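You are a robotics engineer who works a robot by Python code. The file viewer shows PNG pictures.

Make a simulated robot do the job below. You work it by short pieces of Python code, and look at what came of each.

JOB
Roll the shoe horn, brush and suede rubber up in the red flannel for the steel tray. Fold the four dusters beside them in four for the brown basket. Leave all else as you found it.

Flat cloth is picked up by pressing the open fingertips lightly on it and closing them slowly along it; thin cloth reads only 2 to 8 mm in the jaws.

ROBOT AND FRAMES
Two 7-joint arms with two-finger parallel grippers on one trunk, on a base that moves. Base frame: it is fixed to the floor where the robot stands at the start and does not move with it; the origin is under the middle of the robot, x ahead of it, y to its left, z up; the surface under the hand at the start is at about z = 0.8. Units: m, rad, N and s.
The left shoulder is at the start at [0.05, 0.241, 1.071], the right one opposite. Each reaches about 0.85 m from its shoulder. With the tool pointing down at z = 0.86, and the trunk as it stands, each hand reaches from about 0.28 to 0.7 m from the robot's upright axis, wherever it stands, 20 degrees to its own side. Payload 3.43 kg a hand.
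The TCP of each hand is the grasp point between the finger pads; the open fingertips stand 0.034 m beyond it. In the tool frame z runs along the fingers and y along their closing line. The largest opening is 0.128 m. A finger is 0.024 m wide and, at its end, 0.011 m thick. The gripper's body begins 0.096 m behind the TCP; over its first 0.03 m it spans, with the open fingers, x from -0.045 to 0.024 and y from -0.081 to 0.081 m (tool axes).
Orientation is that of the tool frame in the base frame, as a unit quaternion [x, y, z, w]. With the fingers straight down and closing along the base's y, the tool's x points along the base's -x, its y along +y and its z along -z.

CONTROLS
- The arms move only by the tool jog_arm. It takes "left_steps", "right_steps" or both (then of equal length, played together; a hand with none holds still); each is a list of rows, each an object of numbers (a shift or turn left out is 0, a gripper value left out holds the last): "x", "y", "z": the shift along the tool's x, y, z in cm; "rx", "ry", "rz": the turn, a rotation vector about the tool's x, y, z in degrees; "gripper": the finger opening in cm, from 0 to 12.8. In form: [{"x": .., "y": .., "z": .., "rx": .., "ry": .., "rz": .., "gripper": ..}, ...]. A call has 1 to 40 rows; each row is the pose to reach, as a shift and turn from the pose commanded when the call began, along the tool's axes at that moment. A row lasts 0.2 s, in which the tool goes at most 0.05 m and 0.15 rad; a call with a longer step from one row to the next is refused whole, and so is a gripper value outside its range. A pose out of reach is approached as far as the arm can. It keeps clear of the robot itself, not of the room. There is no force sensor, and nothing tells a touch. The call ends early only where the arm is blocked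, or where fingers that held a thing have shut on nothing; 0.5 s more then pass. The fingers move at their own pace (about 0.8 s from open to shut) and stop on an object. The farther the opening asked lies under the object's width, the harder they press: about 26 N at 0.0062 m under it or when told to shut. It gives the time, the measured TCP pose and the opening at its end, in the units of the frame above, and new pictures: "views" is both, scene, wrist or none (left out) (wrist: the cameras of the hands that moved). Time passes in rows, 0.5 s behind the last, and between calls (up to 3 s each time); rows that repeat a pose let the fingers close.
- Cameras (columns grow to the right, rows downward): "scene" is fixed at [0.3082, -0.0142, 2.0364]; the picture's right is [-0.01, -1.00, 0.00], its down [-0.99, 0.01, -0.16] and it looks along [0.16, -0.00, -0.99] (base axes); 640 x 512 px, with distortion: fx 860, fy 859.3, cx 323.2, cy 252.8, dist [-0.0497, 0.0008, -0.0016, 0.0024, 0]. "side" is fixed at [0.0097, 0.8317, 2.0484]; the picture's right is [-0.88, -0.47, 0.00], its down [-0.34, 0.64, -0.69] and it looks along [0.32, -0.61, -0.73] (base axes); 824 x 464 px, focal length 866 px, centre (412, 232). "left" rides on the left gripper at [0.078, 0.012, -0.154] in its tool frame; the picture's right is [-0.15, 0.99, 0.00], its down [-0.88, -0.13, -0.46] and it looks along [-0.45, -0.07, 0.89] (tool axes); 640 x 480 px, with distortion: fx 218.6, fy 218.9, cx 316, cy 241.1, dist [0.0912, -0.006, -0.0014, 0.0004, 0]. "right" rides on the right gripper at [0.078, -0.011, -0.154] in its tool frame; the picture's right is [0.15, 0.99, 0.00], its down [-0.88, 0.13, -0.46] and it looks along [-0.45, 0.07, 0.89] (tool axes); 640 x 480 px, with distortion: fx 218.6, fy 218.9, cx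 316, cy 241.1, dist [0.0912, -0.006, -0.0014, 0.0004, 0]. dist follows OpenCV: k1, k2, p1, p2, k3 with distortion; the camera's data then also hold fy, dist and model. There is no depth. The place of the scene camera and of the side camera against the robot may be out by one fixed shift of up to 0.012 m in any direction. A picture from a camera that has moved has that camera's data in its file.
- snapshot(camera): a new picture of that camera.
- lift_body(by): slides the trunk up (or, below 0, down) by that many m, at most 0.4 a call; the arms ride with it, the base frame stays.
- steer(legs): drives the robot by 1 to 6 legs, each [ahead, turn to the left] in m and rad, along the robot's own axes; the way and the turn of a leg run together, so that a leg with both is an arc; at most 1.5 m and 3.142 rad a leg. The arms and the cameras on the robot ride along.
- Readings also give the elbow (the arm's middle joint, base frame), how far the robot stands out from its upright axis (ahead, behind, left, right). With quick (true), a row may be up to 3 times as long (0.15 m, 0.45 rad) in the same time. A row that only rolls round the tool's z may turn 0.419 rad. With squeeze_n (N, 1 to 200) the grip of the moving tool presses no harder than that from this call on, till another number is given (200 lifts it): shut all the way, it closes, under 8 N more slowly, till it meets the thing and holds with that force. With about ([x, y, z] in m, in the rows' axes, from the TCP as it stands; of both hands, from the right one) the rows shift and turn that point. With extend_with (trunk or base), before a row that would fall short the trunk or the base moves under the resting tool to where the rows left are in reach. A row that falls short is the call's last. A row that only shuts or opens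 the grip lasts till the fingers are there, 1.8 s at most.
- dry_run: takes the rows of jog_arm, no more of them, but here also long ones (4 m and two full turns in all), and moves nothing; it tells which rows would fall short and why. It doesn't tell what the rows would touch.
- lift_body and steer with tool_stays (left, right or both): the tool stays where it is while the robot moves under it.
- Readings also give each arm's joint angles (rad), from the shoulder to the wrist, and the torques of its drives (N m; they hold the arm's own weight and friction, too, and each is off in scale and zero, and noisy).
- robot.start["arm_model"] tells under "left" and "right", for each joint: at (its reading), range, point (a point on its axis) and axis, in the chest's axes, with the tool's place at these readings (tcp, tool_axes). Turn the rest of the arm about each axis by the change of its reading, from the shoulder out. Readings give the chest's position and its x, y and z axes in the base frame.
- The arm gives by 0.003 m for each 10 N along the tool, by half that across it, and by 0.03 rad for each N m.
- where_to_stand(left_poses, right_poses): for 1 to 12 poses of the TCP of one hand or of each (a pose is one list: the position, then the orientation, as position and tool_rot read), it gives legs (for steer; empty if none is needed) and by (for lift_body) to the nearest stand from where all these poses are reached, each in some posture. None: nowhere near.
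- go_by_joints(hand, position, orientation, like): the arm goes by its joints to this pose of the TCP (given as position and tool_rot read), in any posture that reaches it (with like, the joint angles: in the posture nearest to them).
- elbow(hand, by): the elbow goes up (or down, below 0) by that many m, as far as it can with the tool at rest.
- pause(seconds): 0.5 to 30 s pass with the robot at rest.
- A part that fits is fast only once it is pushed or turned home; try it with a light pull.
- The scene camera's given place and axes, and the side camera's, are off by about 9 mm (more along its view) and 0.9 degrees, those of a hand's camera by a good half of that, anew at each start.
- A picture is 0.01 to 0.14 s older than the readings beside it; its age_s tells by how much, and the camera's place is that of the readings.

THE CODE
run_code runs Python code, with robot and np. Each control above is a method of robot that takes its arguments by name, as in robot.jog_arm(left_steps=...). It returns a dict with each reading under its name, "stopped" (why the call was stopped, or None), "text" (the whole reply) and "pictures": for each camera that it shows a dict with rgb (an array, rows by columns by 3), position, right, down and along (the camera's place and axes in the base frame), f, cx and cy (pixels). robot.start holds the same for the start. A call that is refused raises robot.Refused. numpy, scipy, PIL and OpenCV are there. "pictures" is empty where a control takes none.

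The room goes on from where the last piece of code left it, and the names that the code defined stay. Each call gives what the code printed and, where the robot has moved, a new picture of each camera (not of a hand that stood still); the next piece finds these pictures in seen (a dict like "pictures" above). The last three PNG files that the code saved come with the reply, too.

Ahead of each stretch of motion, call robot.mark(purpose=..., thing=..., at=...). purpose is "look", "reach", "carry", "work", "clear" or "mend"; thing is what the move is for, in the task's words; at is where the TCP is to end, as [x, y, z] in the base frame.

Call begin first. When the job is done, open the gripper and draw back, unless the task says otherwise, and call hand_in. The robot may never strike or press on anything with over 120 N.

Request:
begin()

```text
The code runs in /workdir/runs/start0.
time: 0.0
left_position: [0.4755, 0.1803, 0.971]
left_tool_rot: [0.0, 1.0, 0.0, 0.0]
left_grip_width: 0.1281
left_joint angles: [1.929, 0.654, -1.637, 1.614, -1.281, 1.709, -2.171]
left_joint torques: [12.8, -0.87, 6.41, -2.65, 0.06, 0.01, -0.09]
left_elbow: [0.292, 0.414, 1.16]
right_position: [0.4164, -0.1442, 0.961]
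right_tool_rot: [0.001, 1.0, 0.001, 0.001]
right_grip_width: 0.1281
right_joint angles: [1.911, 0.66, -1.581, 1.85, -1.257, 1.684, -1.934]
right_joint torques: [11.46, -2.3, 5.04, -2.63, -0.16, 0.13, 0.13]
right_elbow: [0.292, -0.415, 1.156]
trunk travel left (down, up): [-0.242, 0.159]
robot x, y, heading: [0.0017, -0.0001, 0.002]
stands out: [0.52, 0.28, 0.48, 0.47]
chest position: [-0.0, -0.0, 1.0707]
chest axes: [[1.0, 0.0, 0.0], [0.0, 1.0, 0.0], [0.0, 0.0, 1.0]]
at 0 s; pictures: scene, right, left, side
```

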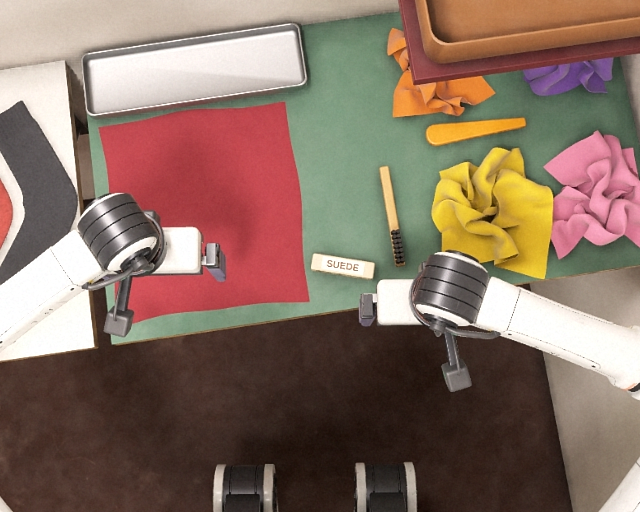

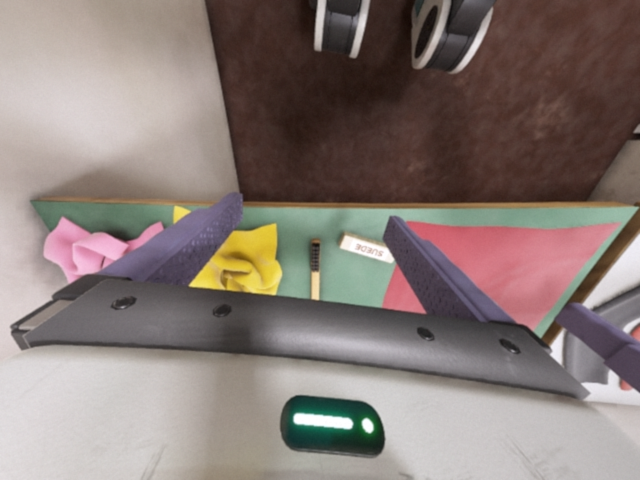

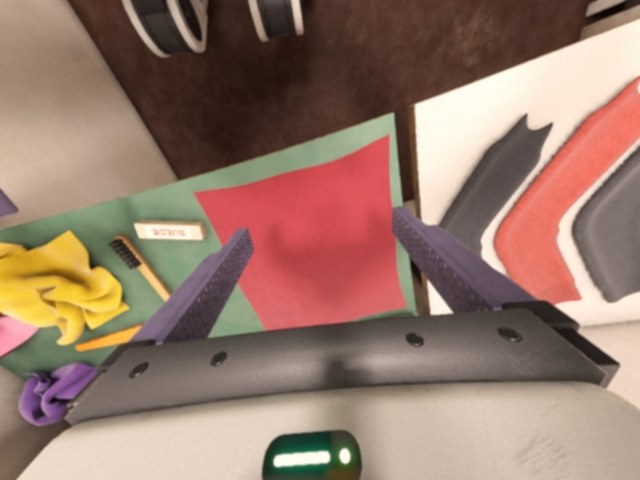

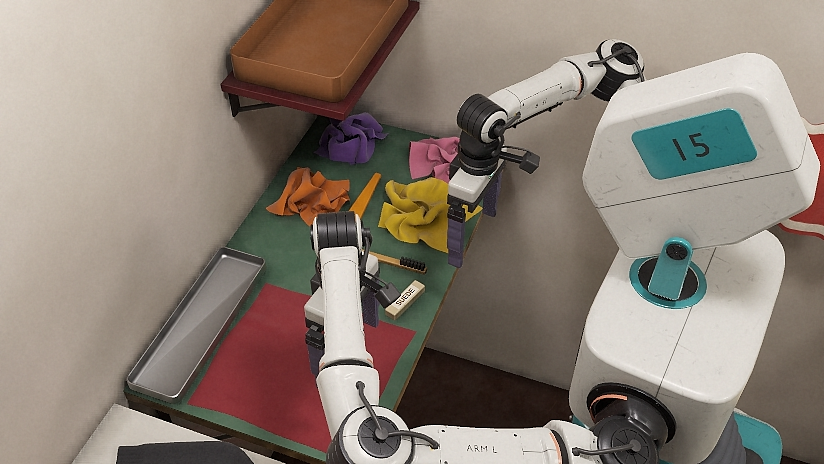

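```python
import numpy as np, cv2, json
from PIL import Image
print(robot.start.keys())
for k,v in robot.start.items():
    if k not in ('pictures','text'): print(k, v)
P=robot.start['pictures']
for k in P:
    print(k,{a:(b if a!='rgb' else b.shape) for a,b in P[k].items()})
def big(im,name,s=2,box=None):
    if box is not None:
        im=im[box[1]:box[3],box[0]:box[2]]
    Image.fromarray(cv2.resize(np.ascontiguousarray(im),None,fx=s,fy=s,interpolation=cv2.INTER_CUBIC)).save(name)
big(P['scene']['rgb'],'a.png',2.5)
big(P['side']['rgb'],'b.png',2)
```

```text
dict_keys(['stopped', 'text', 'time', 'left_position', 'left_tool_rot', 'left_grip_width', 'left_joint angles', 'left_joint torques', 'left_elbow', 'right_position', 'right_tool_rot', 'right_grip_width', 'right_joint angles', 'right_joint torques', 'right_elbow', 'trunk travel left (down, up)', 'robot x, y, heading', 'stands out', 'chest position', 'chest axes', 'pictures', 'arm_model'])
stopped None
time 0.0
left_position [0.4755, 0.1803, 0.971]
left_tool_rot [0.0, 1.0, 0.0, 0.0]
left_grip_width 0.1281
left_joint angles [1.929, 0.654, -1.637, 1.614, -1.281, 1.709, -2.171]
left_joint torques [12.8, -0.87, 6.41, -2.65, 0.06, 0.01, -0.09]
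left_elbow [0.292, 0.414, 1.16]
right_position [0.4164, -0.1442, 0.961]
right_tool_rot [0.001, 1.0, 0.001, 0.001]
right_grip_width 0.1281
right_joint angles [1.911, 0.66, -1.581, 1.85, -1.257, 1.684, -1.934]
right_joint torques [11.46, -2.3, 5.04, -2.63, -0.16, 0.13, 0.13]
right_elbow [0.292, -0.415, 1.156]
trunk travel left (down, up) [-0.242, 0.159]
robot x, y, heading [0.0017, -0.0001, 0.002]
stands out [0.52, 0.28, 0.48, 0.47]
chest position [-0.0, -0.0, 1.0707]
chest axes [[1.0, 0.0, 0.0], [0.0, 1.0, 0.0], [0.0, 0.0, 1.0]]
arm_model {'left': {'at': [1.92824, 0.6545, -1.63677, 1.61408, -1.2802, 1.70938, -2.17084], 'range': [[-1.15192, 2.96706], [-0.40143, 2.56563], [-2.56563, 2.56563], [0.03491, 2.51327], [-2.86234, 2.86234], [-2.00713, 2.00713], [-3.00197, 3.00197]], 'point': [[0.05, 0.1767, 0.0], [0.05, 0.2411, 0.0], [0.1191, 0.2978, 0.0258], [0.2922, 0.414, 0.0891], [0.3613, 0.3471, 0.108], [0.4754, 0.1804, 0.1363], [0.4754, 0.1804, 0.0813]], 'axis': [[0.0, -1.0, 0.0], [-0.3499, 0.0, 0.9368], [-0.7432, -0.6088, -0.2776], [0.3115, 0.0523, -0.9488], [-0.5595, 0.8172, -0.1386], [0.8251, 0.5649, 0.0002], [-0.0004, 0.0003, 1.0]], 'slides': [False, False, False, False, False, False, False], 'tcp': [0.4755, 0.1803, -0.0997], 'tool_axes': [[-1.0, -0.0003, -0.0004], [-0.0003, 1.0, -0.0003], [0.0004, -0.0003, -1.0]]}, 'right': {'at': [1.91131, 0.66026, -1.58057, 1.85005, -1.25716, 1.68477, -1.93382], 'range': [[-1.15192, 2.96706], [-0.40143, 2.56563], [-2.56563, 2.56563], [0.03491, 2.51327], [-2.86234, 2.86234], [-2.00713, 2.00713], [-3.00197, 3.00197]], 'point': [[0.05, -0.1768, 0.0], [0.05, -0.2412, 0.0], [0.1192, -0.2982, 0.0245], [0.2924, -0.4155, 0.0857], [0.3439, -0.3338, 0.1029], [0.416, -0.1444, 0.1264], [0.4161, -0.1444, 0.0714]], 'axis': [[0.0, -1.0, 0.0], [0.3339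, 0.0, -0.9426], [0.7445, -0.6133, 0.2638], [-0.3282, 0.0078, 0.9446], [0.3536, 0.9283, 0.1152], [-0.9345, 0.3561, -0.001], [0.0015, 0.0011, -1.0]], 'slides': [False, False, False, False, False, False, False], 'tcp': [0.4164, -0.1442, -0.1096], 'tool_axes': [[-1.0, 0.001, -0.0015], [0.001, 1.0, 0.0011], [0.0015, 0.0011, -1.0]]}}
scene {'position': array([ 0.3082, -0.0142,  2.0364]), 'right': array([-0.007, -1.   ,  0.   ]), 'down': array([-0.9863,  0.007 , -0.1646]), 'along': array([ 0.1646, -0.0012, -0.9864]), 'f': 860.0, 'cx': 323.2, 'cy': 252.8, 'fy': 859.3, 'dist': array([-0.0497,  0.0008, -0.0016,  0.0024,  0.    ]), 'model': 'radial', 'age_s': 0.114, 'rgb': (512, 640, 3)}
right {'position': array([ 0.3392, -0.1549,  1.1143]), 'right': array([-0.146 ,  0.9893,  0.0017]), 'down': array([0.8796, 0.129 , 0.458 ]), 'along': array([ 0.4529,  0.0684, -0.889 ]), 'f': 218.6, 'cx': 316.0, 'cy': 241.1, 'fy': 218.9, 'dist': array([ 0.0912, -0.006 , -0.0014,  0.0004,  0.    ]), 'model': 'radial', 'age_s': 0.038, 'rgb': (480, 640, 3)}
left {'position': array([0.3982, 0.1915, 1.1246]), 'right': array([1.459e-01, 9.893e-01, 8.000e-04]), 'down': array([ 0.88  , -0.1302,  0.4567]), 'along': array([ 0.452 , -0.066 , -0.8896]), 'f': 218.6, 'cx': 316.0, 'cy': 241.1, 'fy': 218.9, 'dist': array([ 0.0912, -0.006 , -0.0014,  0.0004,  0.    ]), 'model': 'radial', 'age_s': 0.036, 'rgb': (480, 640, 3)}
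side {'position': array([0.0097, 0.8317, 2.0484]), 'right': array([-0.8825, -0.4703,  0.    ]), 'down': array([-0.3416,  0.641 , -0.6874]), 'along': array([ 0.3233, -0.6066, -0.7263]), 'f': 865.8, 'cx': 412.0, 'cy': 232.0, 'age_s': 0.073, 'rgb': (464, 824, 3)}
at 0 s; pictures: a.png, b.png
```

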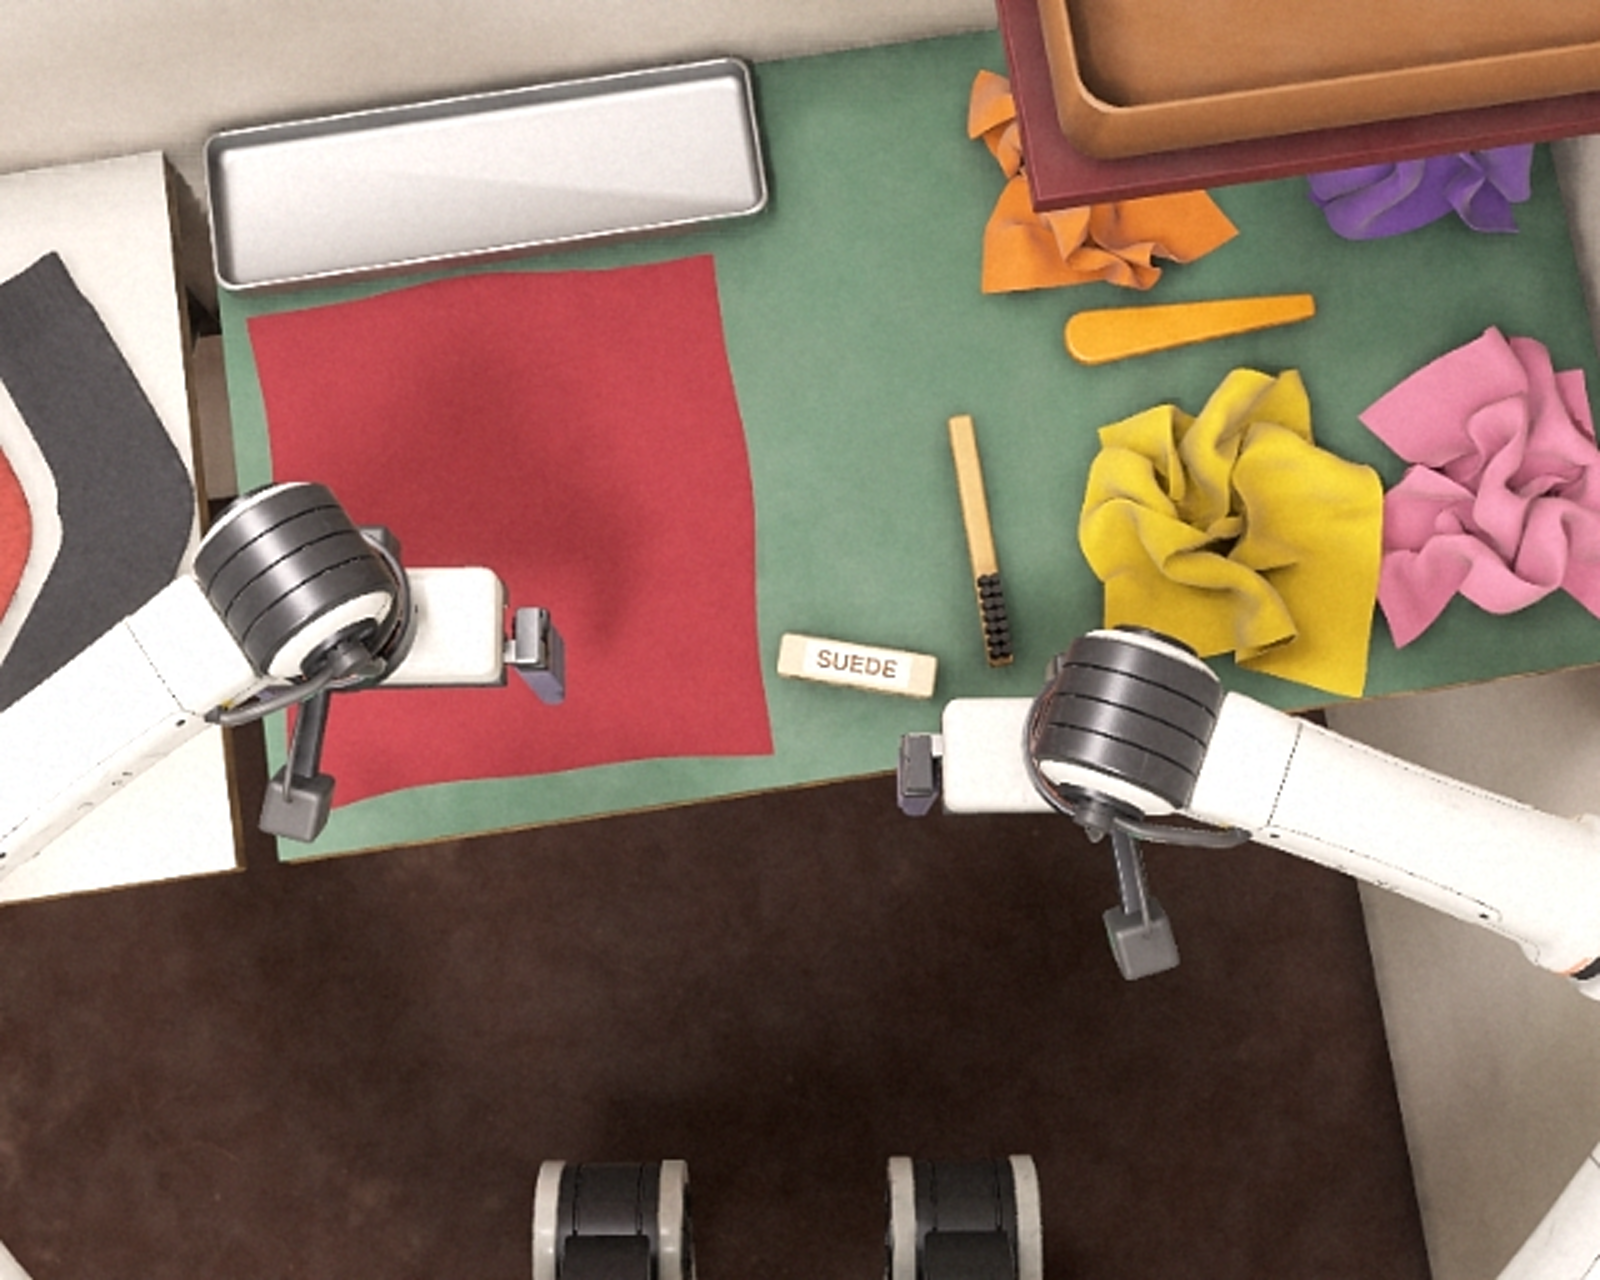

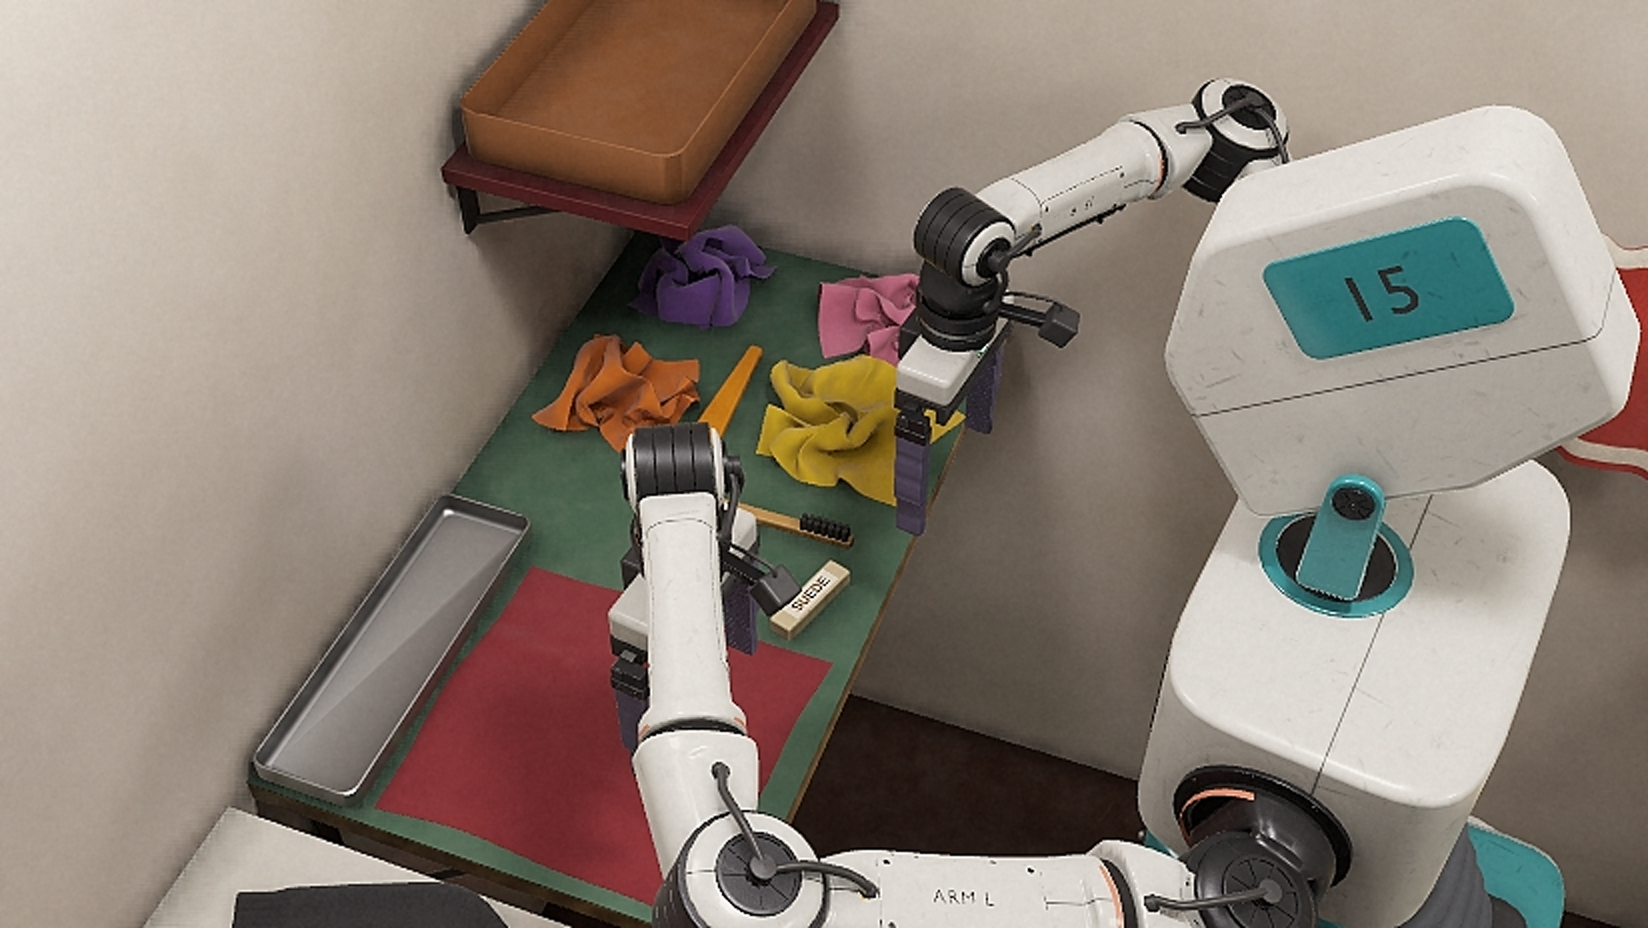

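```python
from scipy.spatial.transform import Rotation as Rot, Slerp
from scipy.optimize import least_squares
np.set_printoptions(precision=4,suppress=True,linewidth=150)
def Kd(c):
    K=np.array([[c['f'],0,c['cx']],[0,c.get('fy',c['f']),c['cy']],[0,0,1.]])
    d=np.array(c.get('dist',np.zeros(5)),float)
    return K,d
def Rc(c):
    R=np.array([c['right'],c['down'],c['along']],float)
    u,s,vt=np.linalg.svd(R); return u@vt
def ray(c,uv):
    K,d=Kd(c)
    p=cv2.undistortPointsIter(np.array(uv,float).reshape(-1,1,2),K,d,None,None,(3,100,1e-9)).reshape(-1,2)
    v=np.c_[p,np.ones(len(p))]@Rc(c)
    v/=np.linalg.norm(v,axis=1)[:,None]
    return v if np.ndim(uv)>1 else v[0]
def onz(c,uv,z):
    v=ray(c,uv); o=np.array(c['position'])
    t=(z-o[2])/v[...,2]
    return o+v*np.expand_dims(t,-1)
def proj(c,X):
    K,d=Kd(c); X=np.array(X,float)
    Y=(X.reshape(-1,3)-c['position'])@Rc(c).T
    p,_=cv2.projectPoints(Y,np.zeros(3),np.zeros(3),K,d)
    p=p.reshape(-1,2)
    return p if X.ndim>1 else p[0]
def tri(obs):
    A=np.zeros((3,3));b=np.zeros(3)
    for c,uv in obs:
        v=ray(c,uv);M=np.eye(3)-np.outer(v,v);A+=M;b+=M@c['position']
    X=np.linalg.solve(A,b)
    e=[np.linalg.norm(np.cross(X-c['position'],ray(c,uv))) for c,uv in obs]
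    return X,np.array(e)
S,D,L0,R0=P['scene'],P['side'],P['left'],P['right']
def s_(x,y): return ((x+.5)/2.5-.5,(y+.5)/2.5-.5)
def d_(x,y): return ((x+.5)/2-.5,(y+.5)/2-.5)
pairs={'fl far left':(s_(247,319),d_(376,806)),'fl far right':(s_(713,254),d_(533,568)),'fl near right':(s_(773,754),d_(832,663)),
'shelf front-left top':(s_(1036,202),d_(688,226)),
'horn tip':(s_(1312,305),d_(756,347)),'brush head end':(s_(1000,665),d_(852,541)),
'yellow corner':(s_(1363,696),d_(964,414)),'orange corner':(s_(979,69),d_(531,417)),
'tray near right':(s_(763,205),d_(529,518)),'tray far right':(s_(745,60),d_(443,496)),'tray far left':(s_(206,137),d_(256,762)),'tray near left':(s_(222,288),d_(350,797)),
'basket rim corner':(s_(1088,100),d_(678,155)),
}
for k,(a,b) in pairs.items():
    X,e=tri([(S,a),(D,b)]);print(k,X,e,onz(S,a,0.8))
big(L0['rgb'],'a.png',2.5);big(R0['rgb'],'b.png',2.5)
```

```text
fl far left [0.7043 0.3176 0.8121] [0.0003 0.0003] [0.708  0.3208 0.8   ]
fl far right [0.7425 0.0397 0.8055] [0.0015 0.0015] [0.746  0.0404 0.8   ]
fl near right [0.4428 0.0053 0.8051] [0.0002 0.0002] [0.4436 0.0055 0.8   ]
shelf front-left top [ 0.6468 -0.117   1.1375] [0.0025 0.0025] [ 0.7775 -0.1546  0.8   ]
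horn tip [ 0.7053 -0.316   0.8129] [0.0022 0.0022] [ 0.7116 -0.3186  0.8   ]
brush head end [ 0.492  -0.1261  0.8107] [0.0011 0.0011] [ 0.4947 -0.1267  0.8   ]
yellow corner [ 0.4731 -0.337   0.8034] [0.0013 0.0013] [ 0.4748 -0.3375  0.8   ]
orange corner [ 0.8567 -0.1217  0.8095] [0.0022 0.0022] [ 0.8633 -0.122   0.8   ]
tray near right [0.7628 0.0093 0.8346] [0.0008 0.0008] [0.7768 0.0102 0.8   ]
tray far right [0.8564 0.0199 0.8276] [0.0013 0.0013] [0.8703 0.0211 0.8   ]
tray far left [0.8083 0.3401 0.8344] [0.0014 0.0014] [0.8241 0.3508 0.8   ]
tray near left [0.7179 0.3284 0.8305] [0.0006 0.0006] [0.7276 0.3368 0.8   ]
basket rim corner [ 0.6666 -0.1341  1.1935] [0.0058 0.0058] [ 0.8428 -0.188   0.8   ]
at 0 s; pictures: a.png, b.png
```

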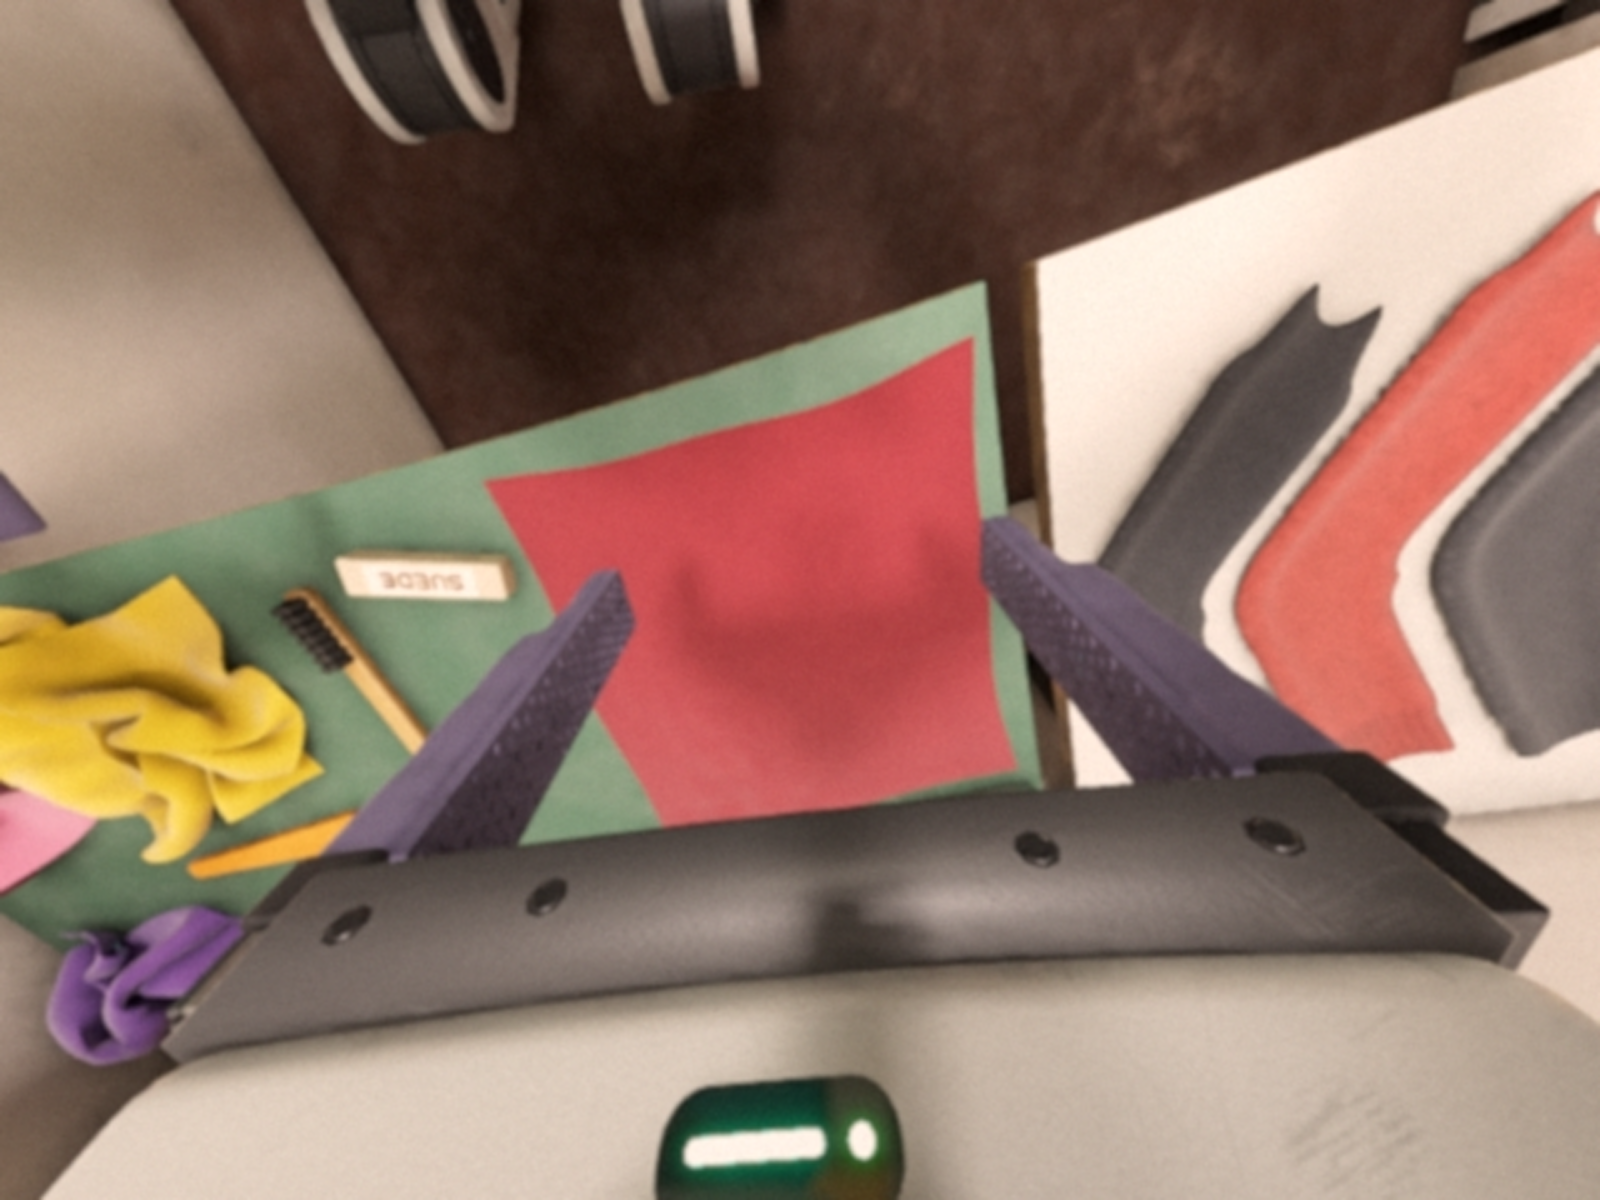

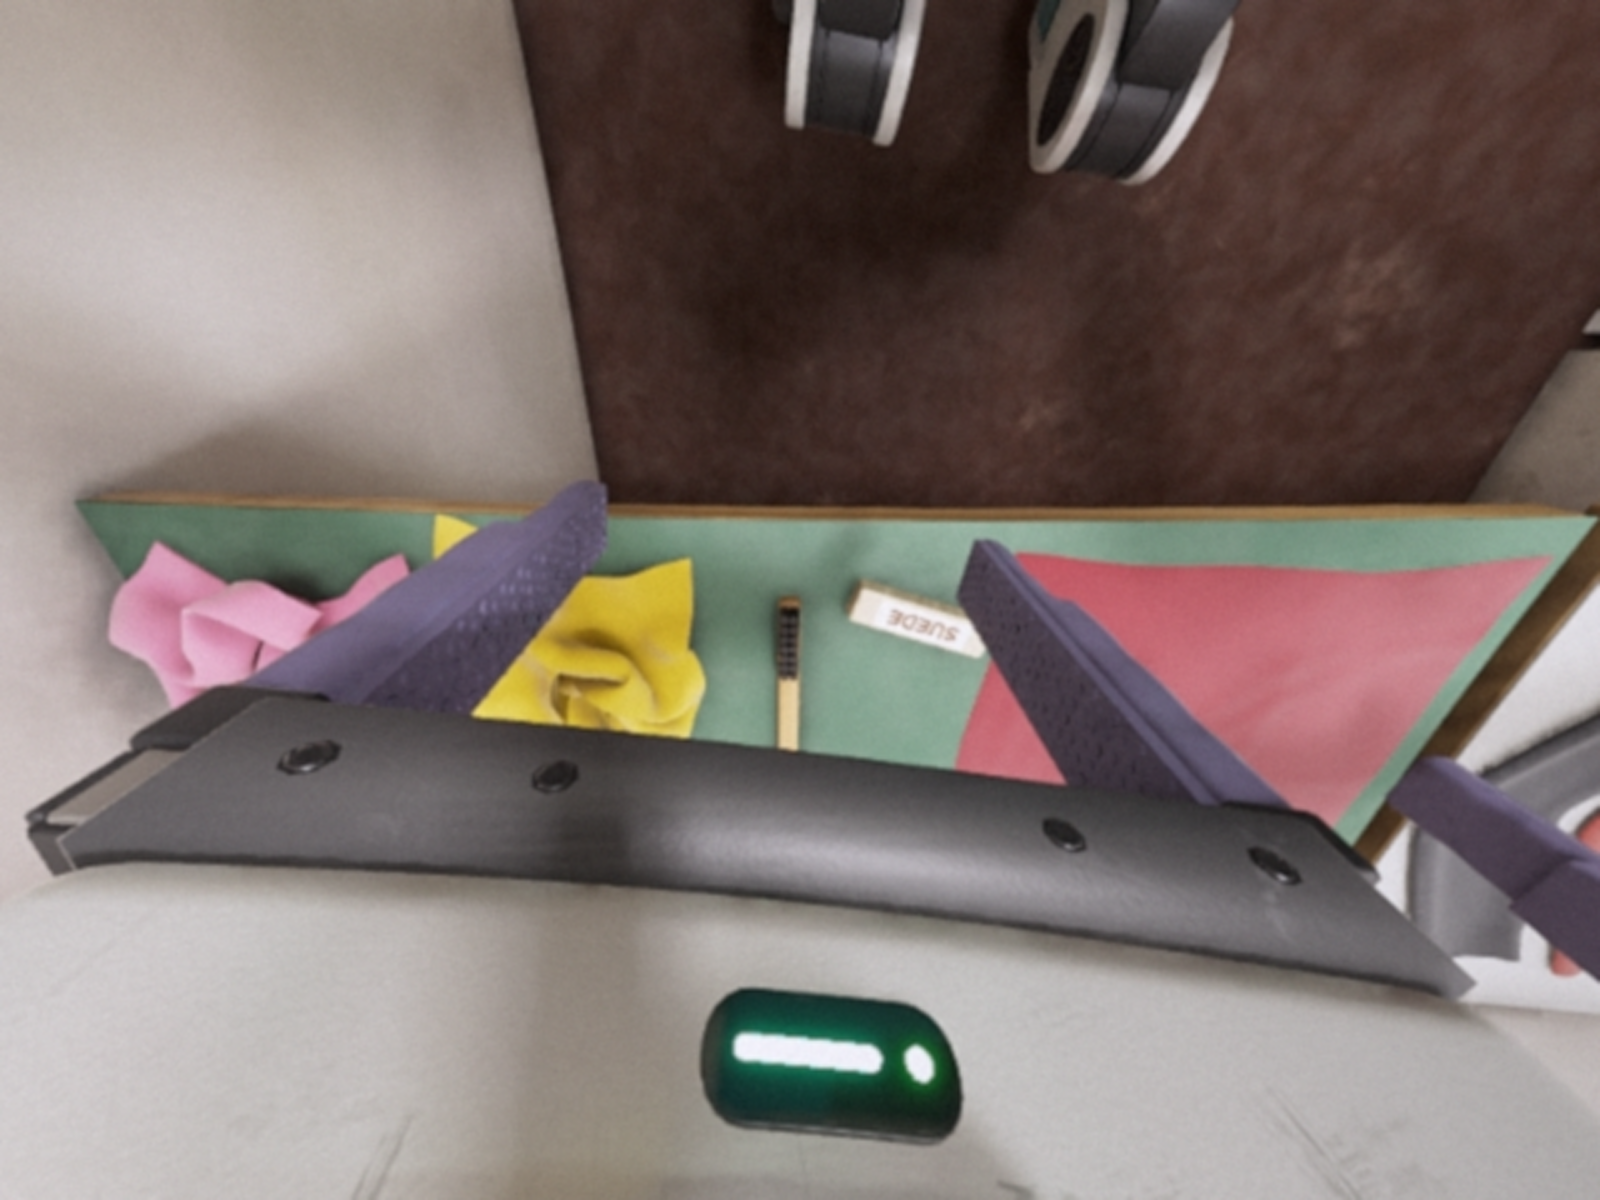

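```python
def h_(x,y): return s_(x,y)
print('table edge',onz(S,[s_(278,861),s_(1600,661),s_(1000,29),s_(1560,148),s_(1600,330)],0.803))
print('R table corners',onz(R0,[h_(77,500),h_(1597,517)],0.803))
print('L table corner',onz(L0,[h_(986,281)],0.803))
print('side table',onz(D,[d_(248,780),d_(634,236),d_(870,274)],0.803))
print('floor wall',onz(S,[s_(1325,712),s_(1430,1280)],0.0))
print('floor wall R',onz(R0,[h_(513,0),h_(600,480)],0.0))
print('fl near right',onz(L0,h_(485,482),0.805),onz(S,s_(773,754),0.805))
print('fl near left',onz(L0,h_(974,337),0.805),onz(R0,h_(1553,557),0.805))
print('fl far left',onz(L0,h_(1017,767),0.805),onz(S,s_(247,319),0.805))
print(tri([(L0,h_(974,337)),(R0,h_(1553,557))]),tri([(L0,h_(986,281)),(R0,h_(1597,517))]))
big(S['rgb'],'a.png',5,(300,90,560,300))
big(D['rgb'],'b.png',5,(250,100,500,330))
r=robot.dry_run(left_steps=[{'x':-10,'z':10}]); print(r)
```

```text
table edge [[ 0.383   0.2903  0.803 ]
 [ 0.4938 -0.4766  0.803 ]
 [ 0.888  -0.1351  0.803 ]
 [ 0.8096 -0.4742  0.803 ]
 [ 0.6944 -0.4904  0.803 ]]
R table corners [[ 0.4924 -0.5126  0.803 ]
 [ 0.3863  0.2818  0.803 ]]
L table corner [[0.3994 0.2888 0.803 ]]
side table [[ 0.8212  0.3443  0.803 ]
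 [ 0.9217 -0.4212  0.803 ]
 [ 0.656  -0.4879  0.803 ]]
floor wall [[ 0.5675 -0.5094  0.    ]
 [ 0.0382 -0.584   0.    ]]
floor wall R [[ 0.0436 -0.5821  0.    ]
 [ 0.6852 -0.4926  0.    ]]
fl near right [0.4576 0.0055 0.805 ] [0.443  0.0054 0.805 ]
fl near left [0.4225 0.2832 0.805 ] [0.409  0.2761 0.805 ]
fl far left [0.7233 0.317  0.805 ] [0.7064 0.3194 0.805 ]
(array([0.4169, 0.2862, 0.7974]), array([0.0062, 0.0062])) (array([0.3934, 0.2921, 0.7949]), array([0.006, 0.006]))
{'stopped': None, 'text': 'every row is in reach', 'every row is in reach': '', 'pictures': {}}
at 0 s; pictures: scene, side, a.png, b.png
```

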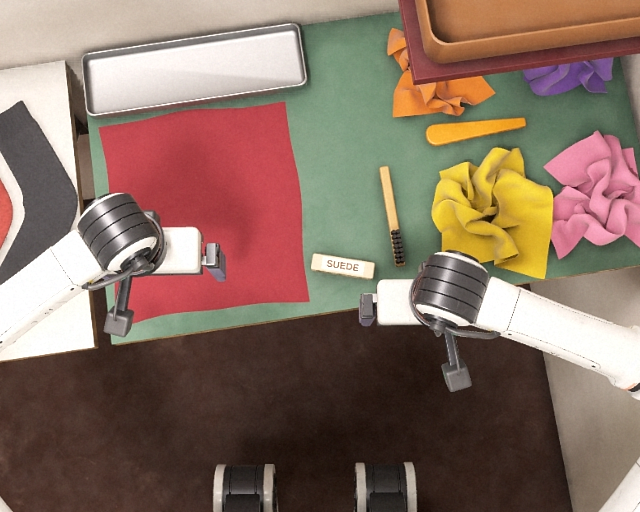

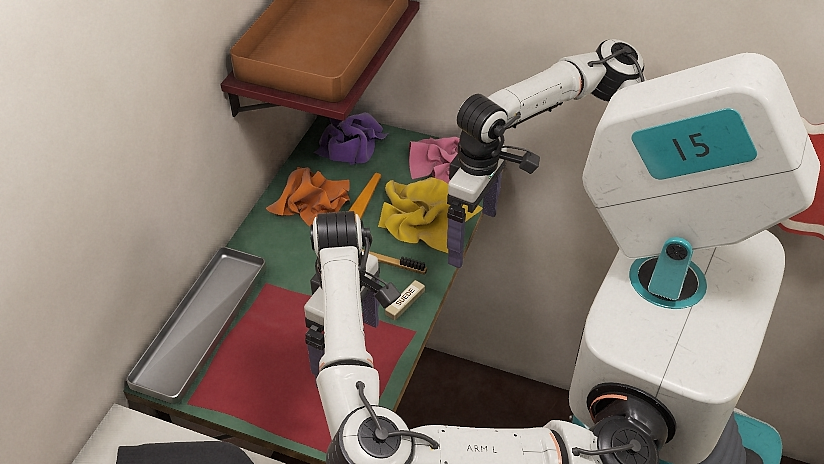

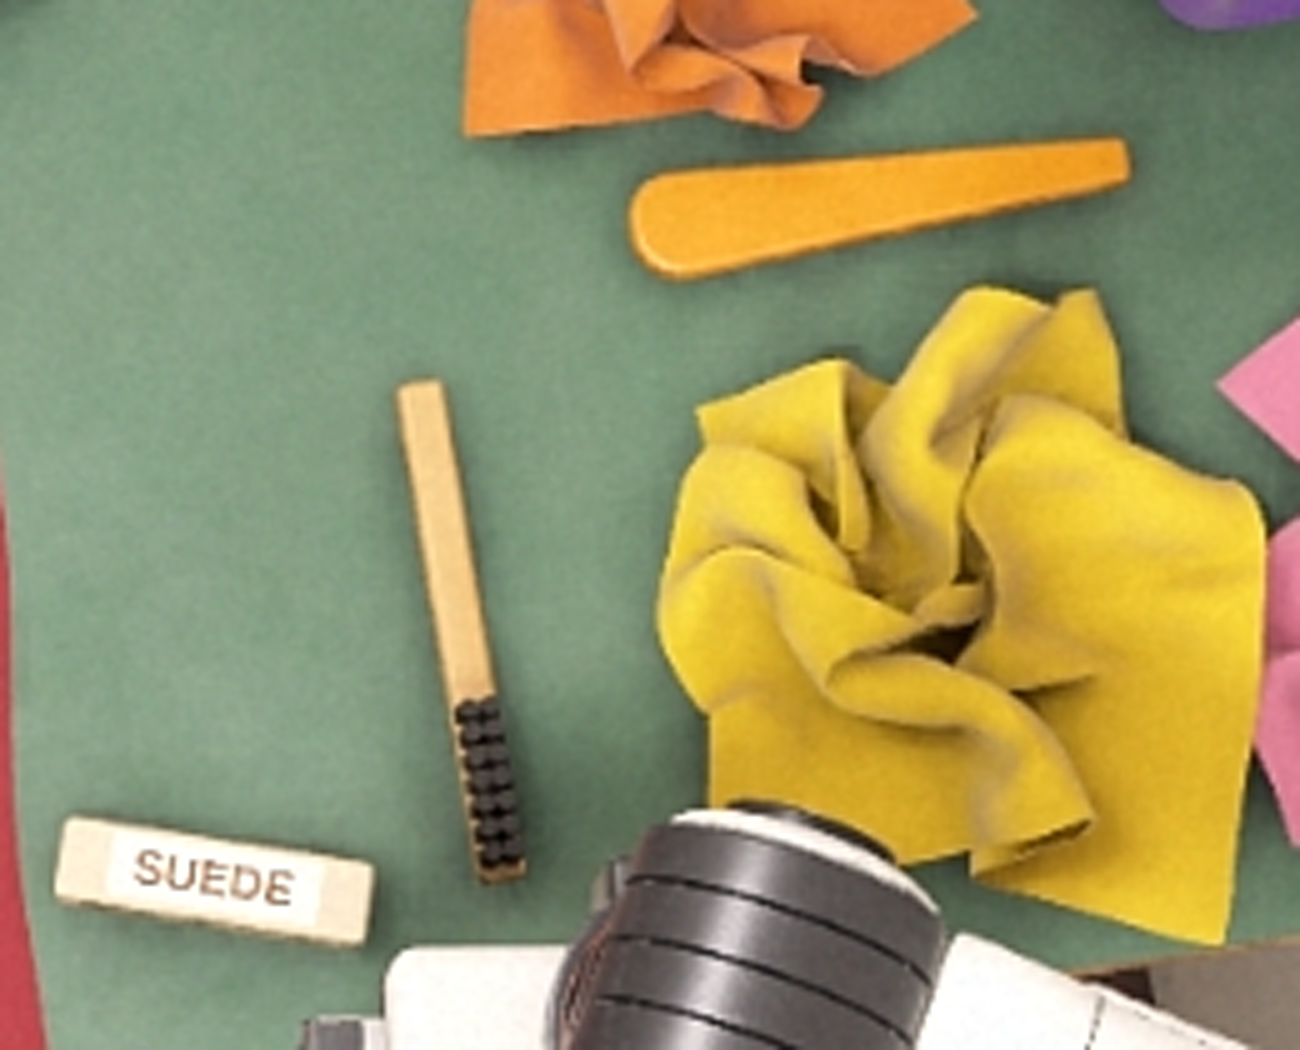

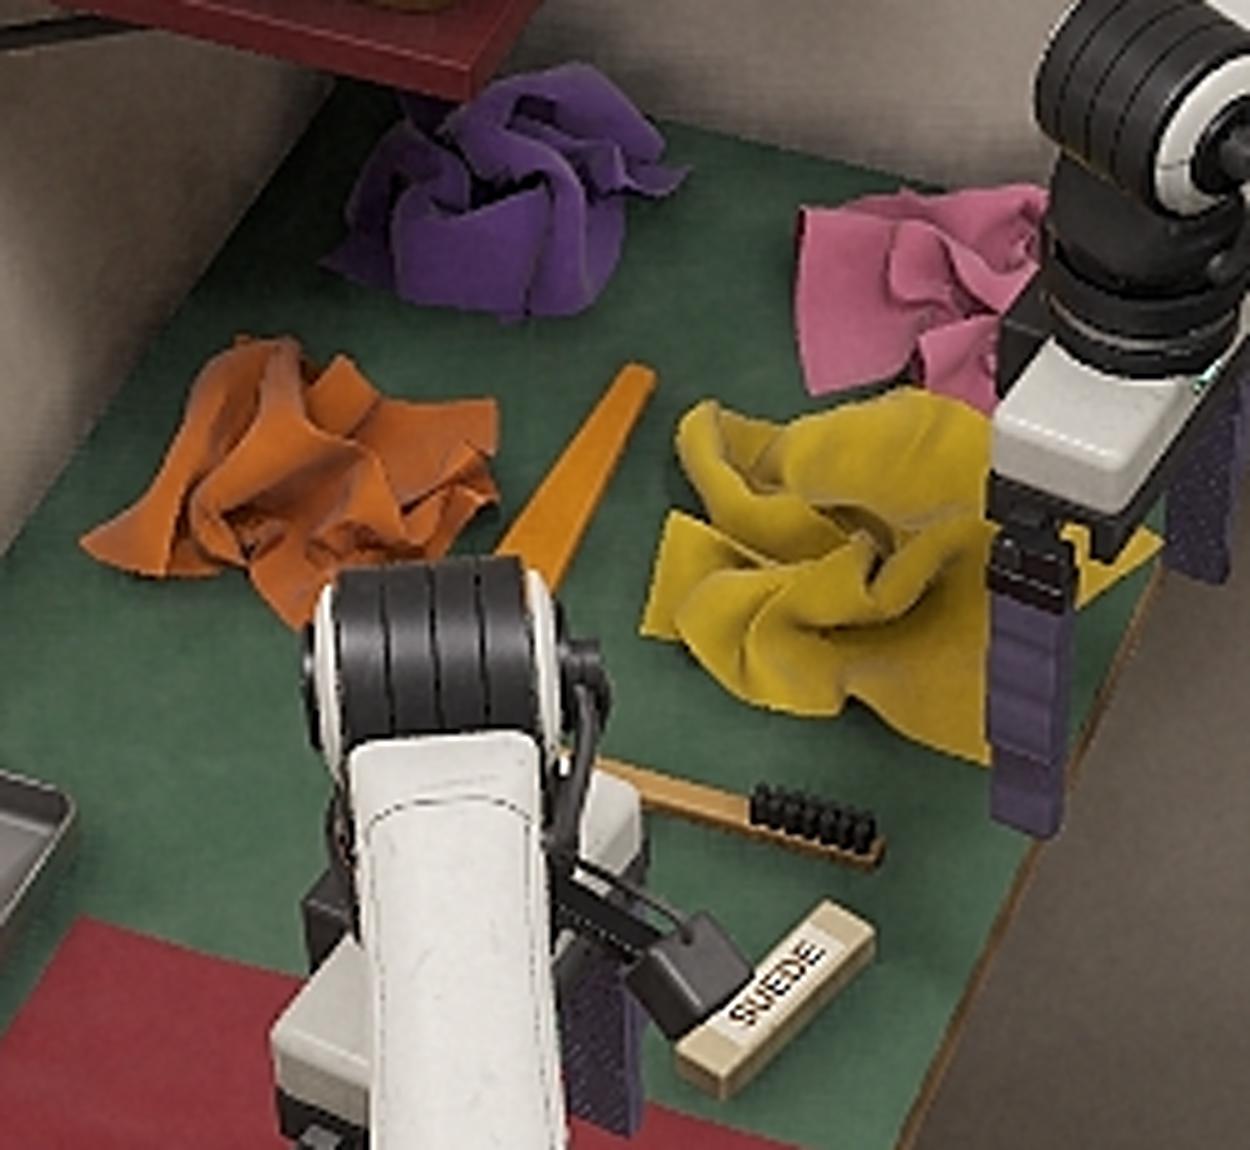

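```python
def pose(rd,h): return np.array(rd[h+'_position'],float), Rot.from_quat(rd[h+'_tool_rot'])
def fingerpts(p,R,w):
    pts=[]
    for s in (1,-1):
        for y in (w/2,w/2+0.011):
            for x in (-0.012,0.012):
                pts.append(p+R.apply([x,s*y,0.034]))
    return np.array(pts)
def view(c,name,s=4,box=None,pts=None,grid=None,lines=None):
    im=c['rgb']
    if box is None: box=(0,0,im.shape[1],im.shape[0])
    box=[int(b) for b in box]; box[0]=max(box[0],0);box[1]=max(box[1],0);box[2]=min(box[2],im.shape[1]);box[3]=min(box[3],im.shape[0])
    o=cv2.resize(np.ascontiguousarray(im[box[1]:box[3],box[0]:box[2]]),None,fx=s,fy=s,interpolation=cv2.INTER_CUBIC)
    f=lambda uv:(int(round((uv[0]-box[0]+.5)*s-.5)),int(round((uv[1]-box[1]+.5)*s-.5)))
    if grid:
        for x in range((box[0]//grid+1)*grid,box[2],grid):
            a=f((x,box[1]));cv2.line(o,(a[0],0),(a[0],12),(0,255,255),1);cv2.putText(o,str(x),(a[0]-14,26),0,0.45,(0,255,255),1)
            for y in range((box[1]//grid+1)*grid,box[3],grid):
                cv2.drawMarker(o,f((x,y)),(0,255,255),cv2.MARKER_CROSS,5,1)
        for y in range((box[1]//grid+1)*grid,box[3],grid):
            a=f((box[0],y));cv2.putText(o,str(y),(2,a[1]+4),0,0.45,(0,255,255),1)
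    if pts is not None:
        for uv in proj(c,np.array(pts).reshape(-1,3)):
            if abs(uv).max()<5000: cv2.circle(o,f(uv),3,(0,255,0),-1)
    if lines is not None:
        for ln in lines:
            q=proj(c,np.array(ln))
            for a,b in zip(q[:-1],q[1:]): cv2.line(o,f(a),f(b),(0,255,0),1)
    if name: Image.fromarray(o).save(name)
    return o
st=robot.start
FP=np.r_[fingerpts(*pose(st,'left'),0.128),fingerpts(*pose(st,'right'),0.128)]
a=view(S,None,8,(180,215,280,315),FP,10);b=view(S,None,8,(330,260,430,360),FP,10)
Image.fromarray(np.hstack([a,b])).save('a.png')
a=view(D,None,7,(290,290,400,400),FP,10);b=view(D,None,7,(420,170,530,280),FP,10)
Image.fromarray(np.hstack([a,b])).save('b.png')
a=view(L0,None,5,(190,170,470,290),FP[:8],10);b=view(R0,None,5,(190,170,470,290),FP[8:],10)
Image.fromarray(np.vstack([a,b])).save('c.png')
```

```text
at 0 s; pictures: a.png, b.png, c.png
```

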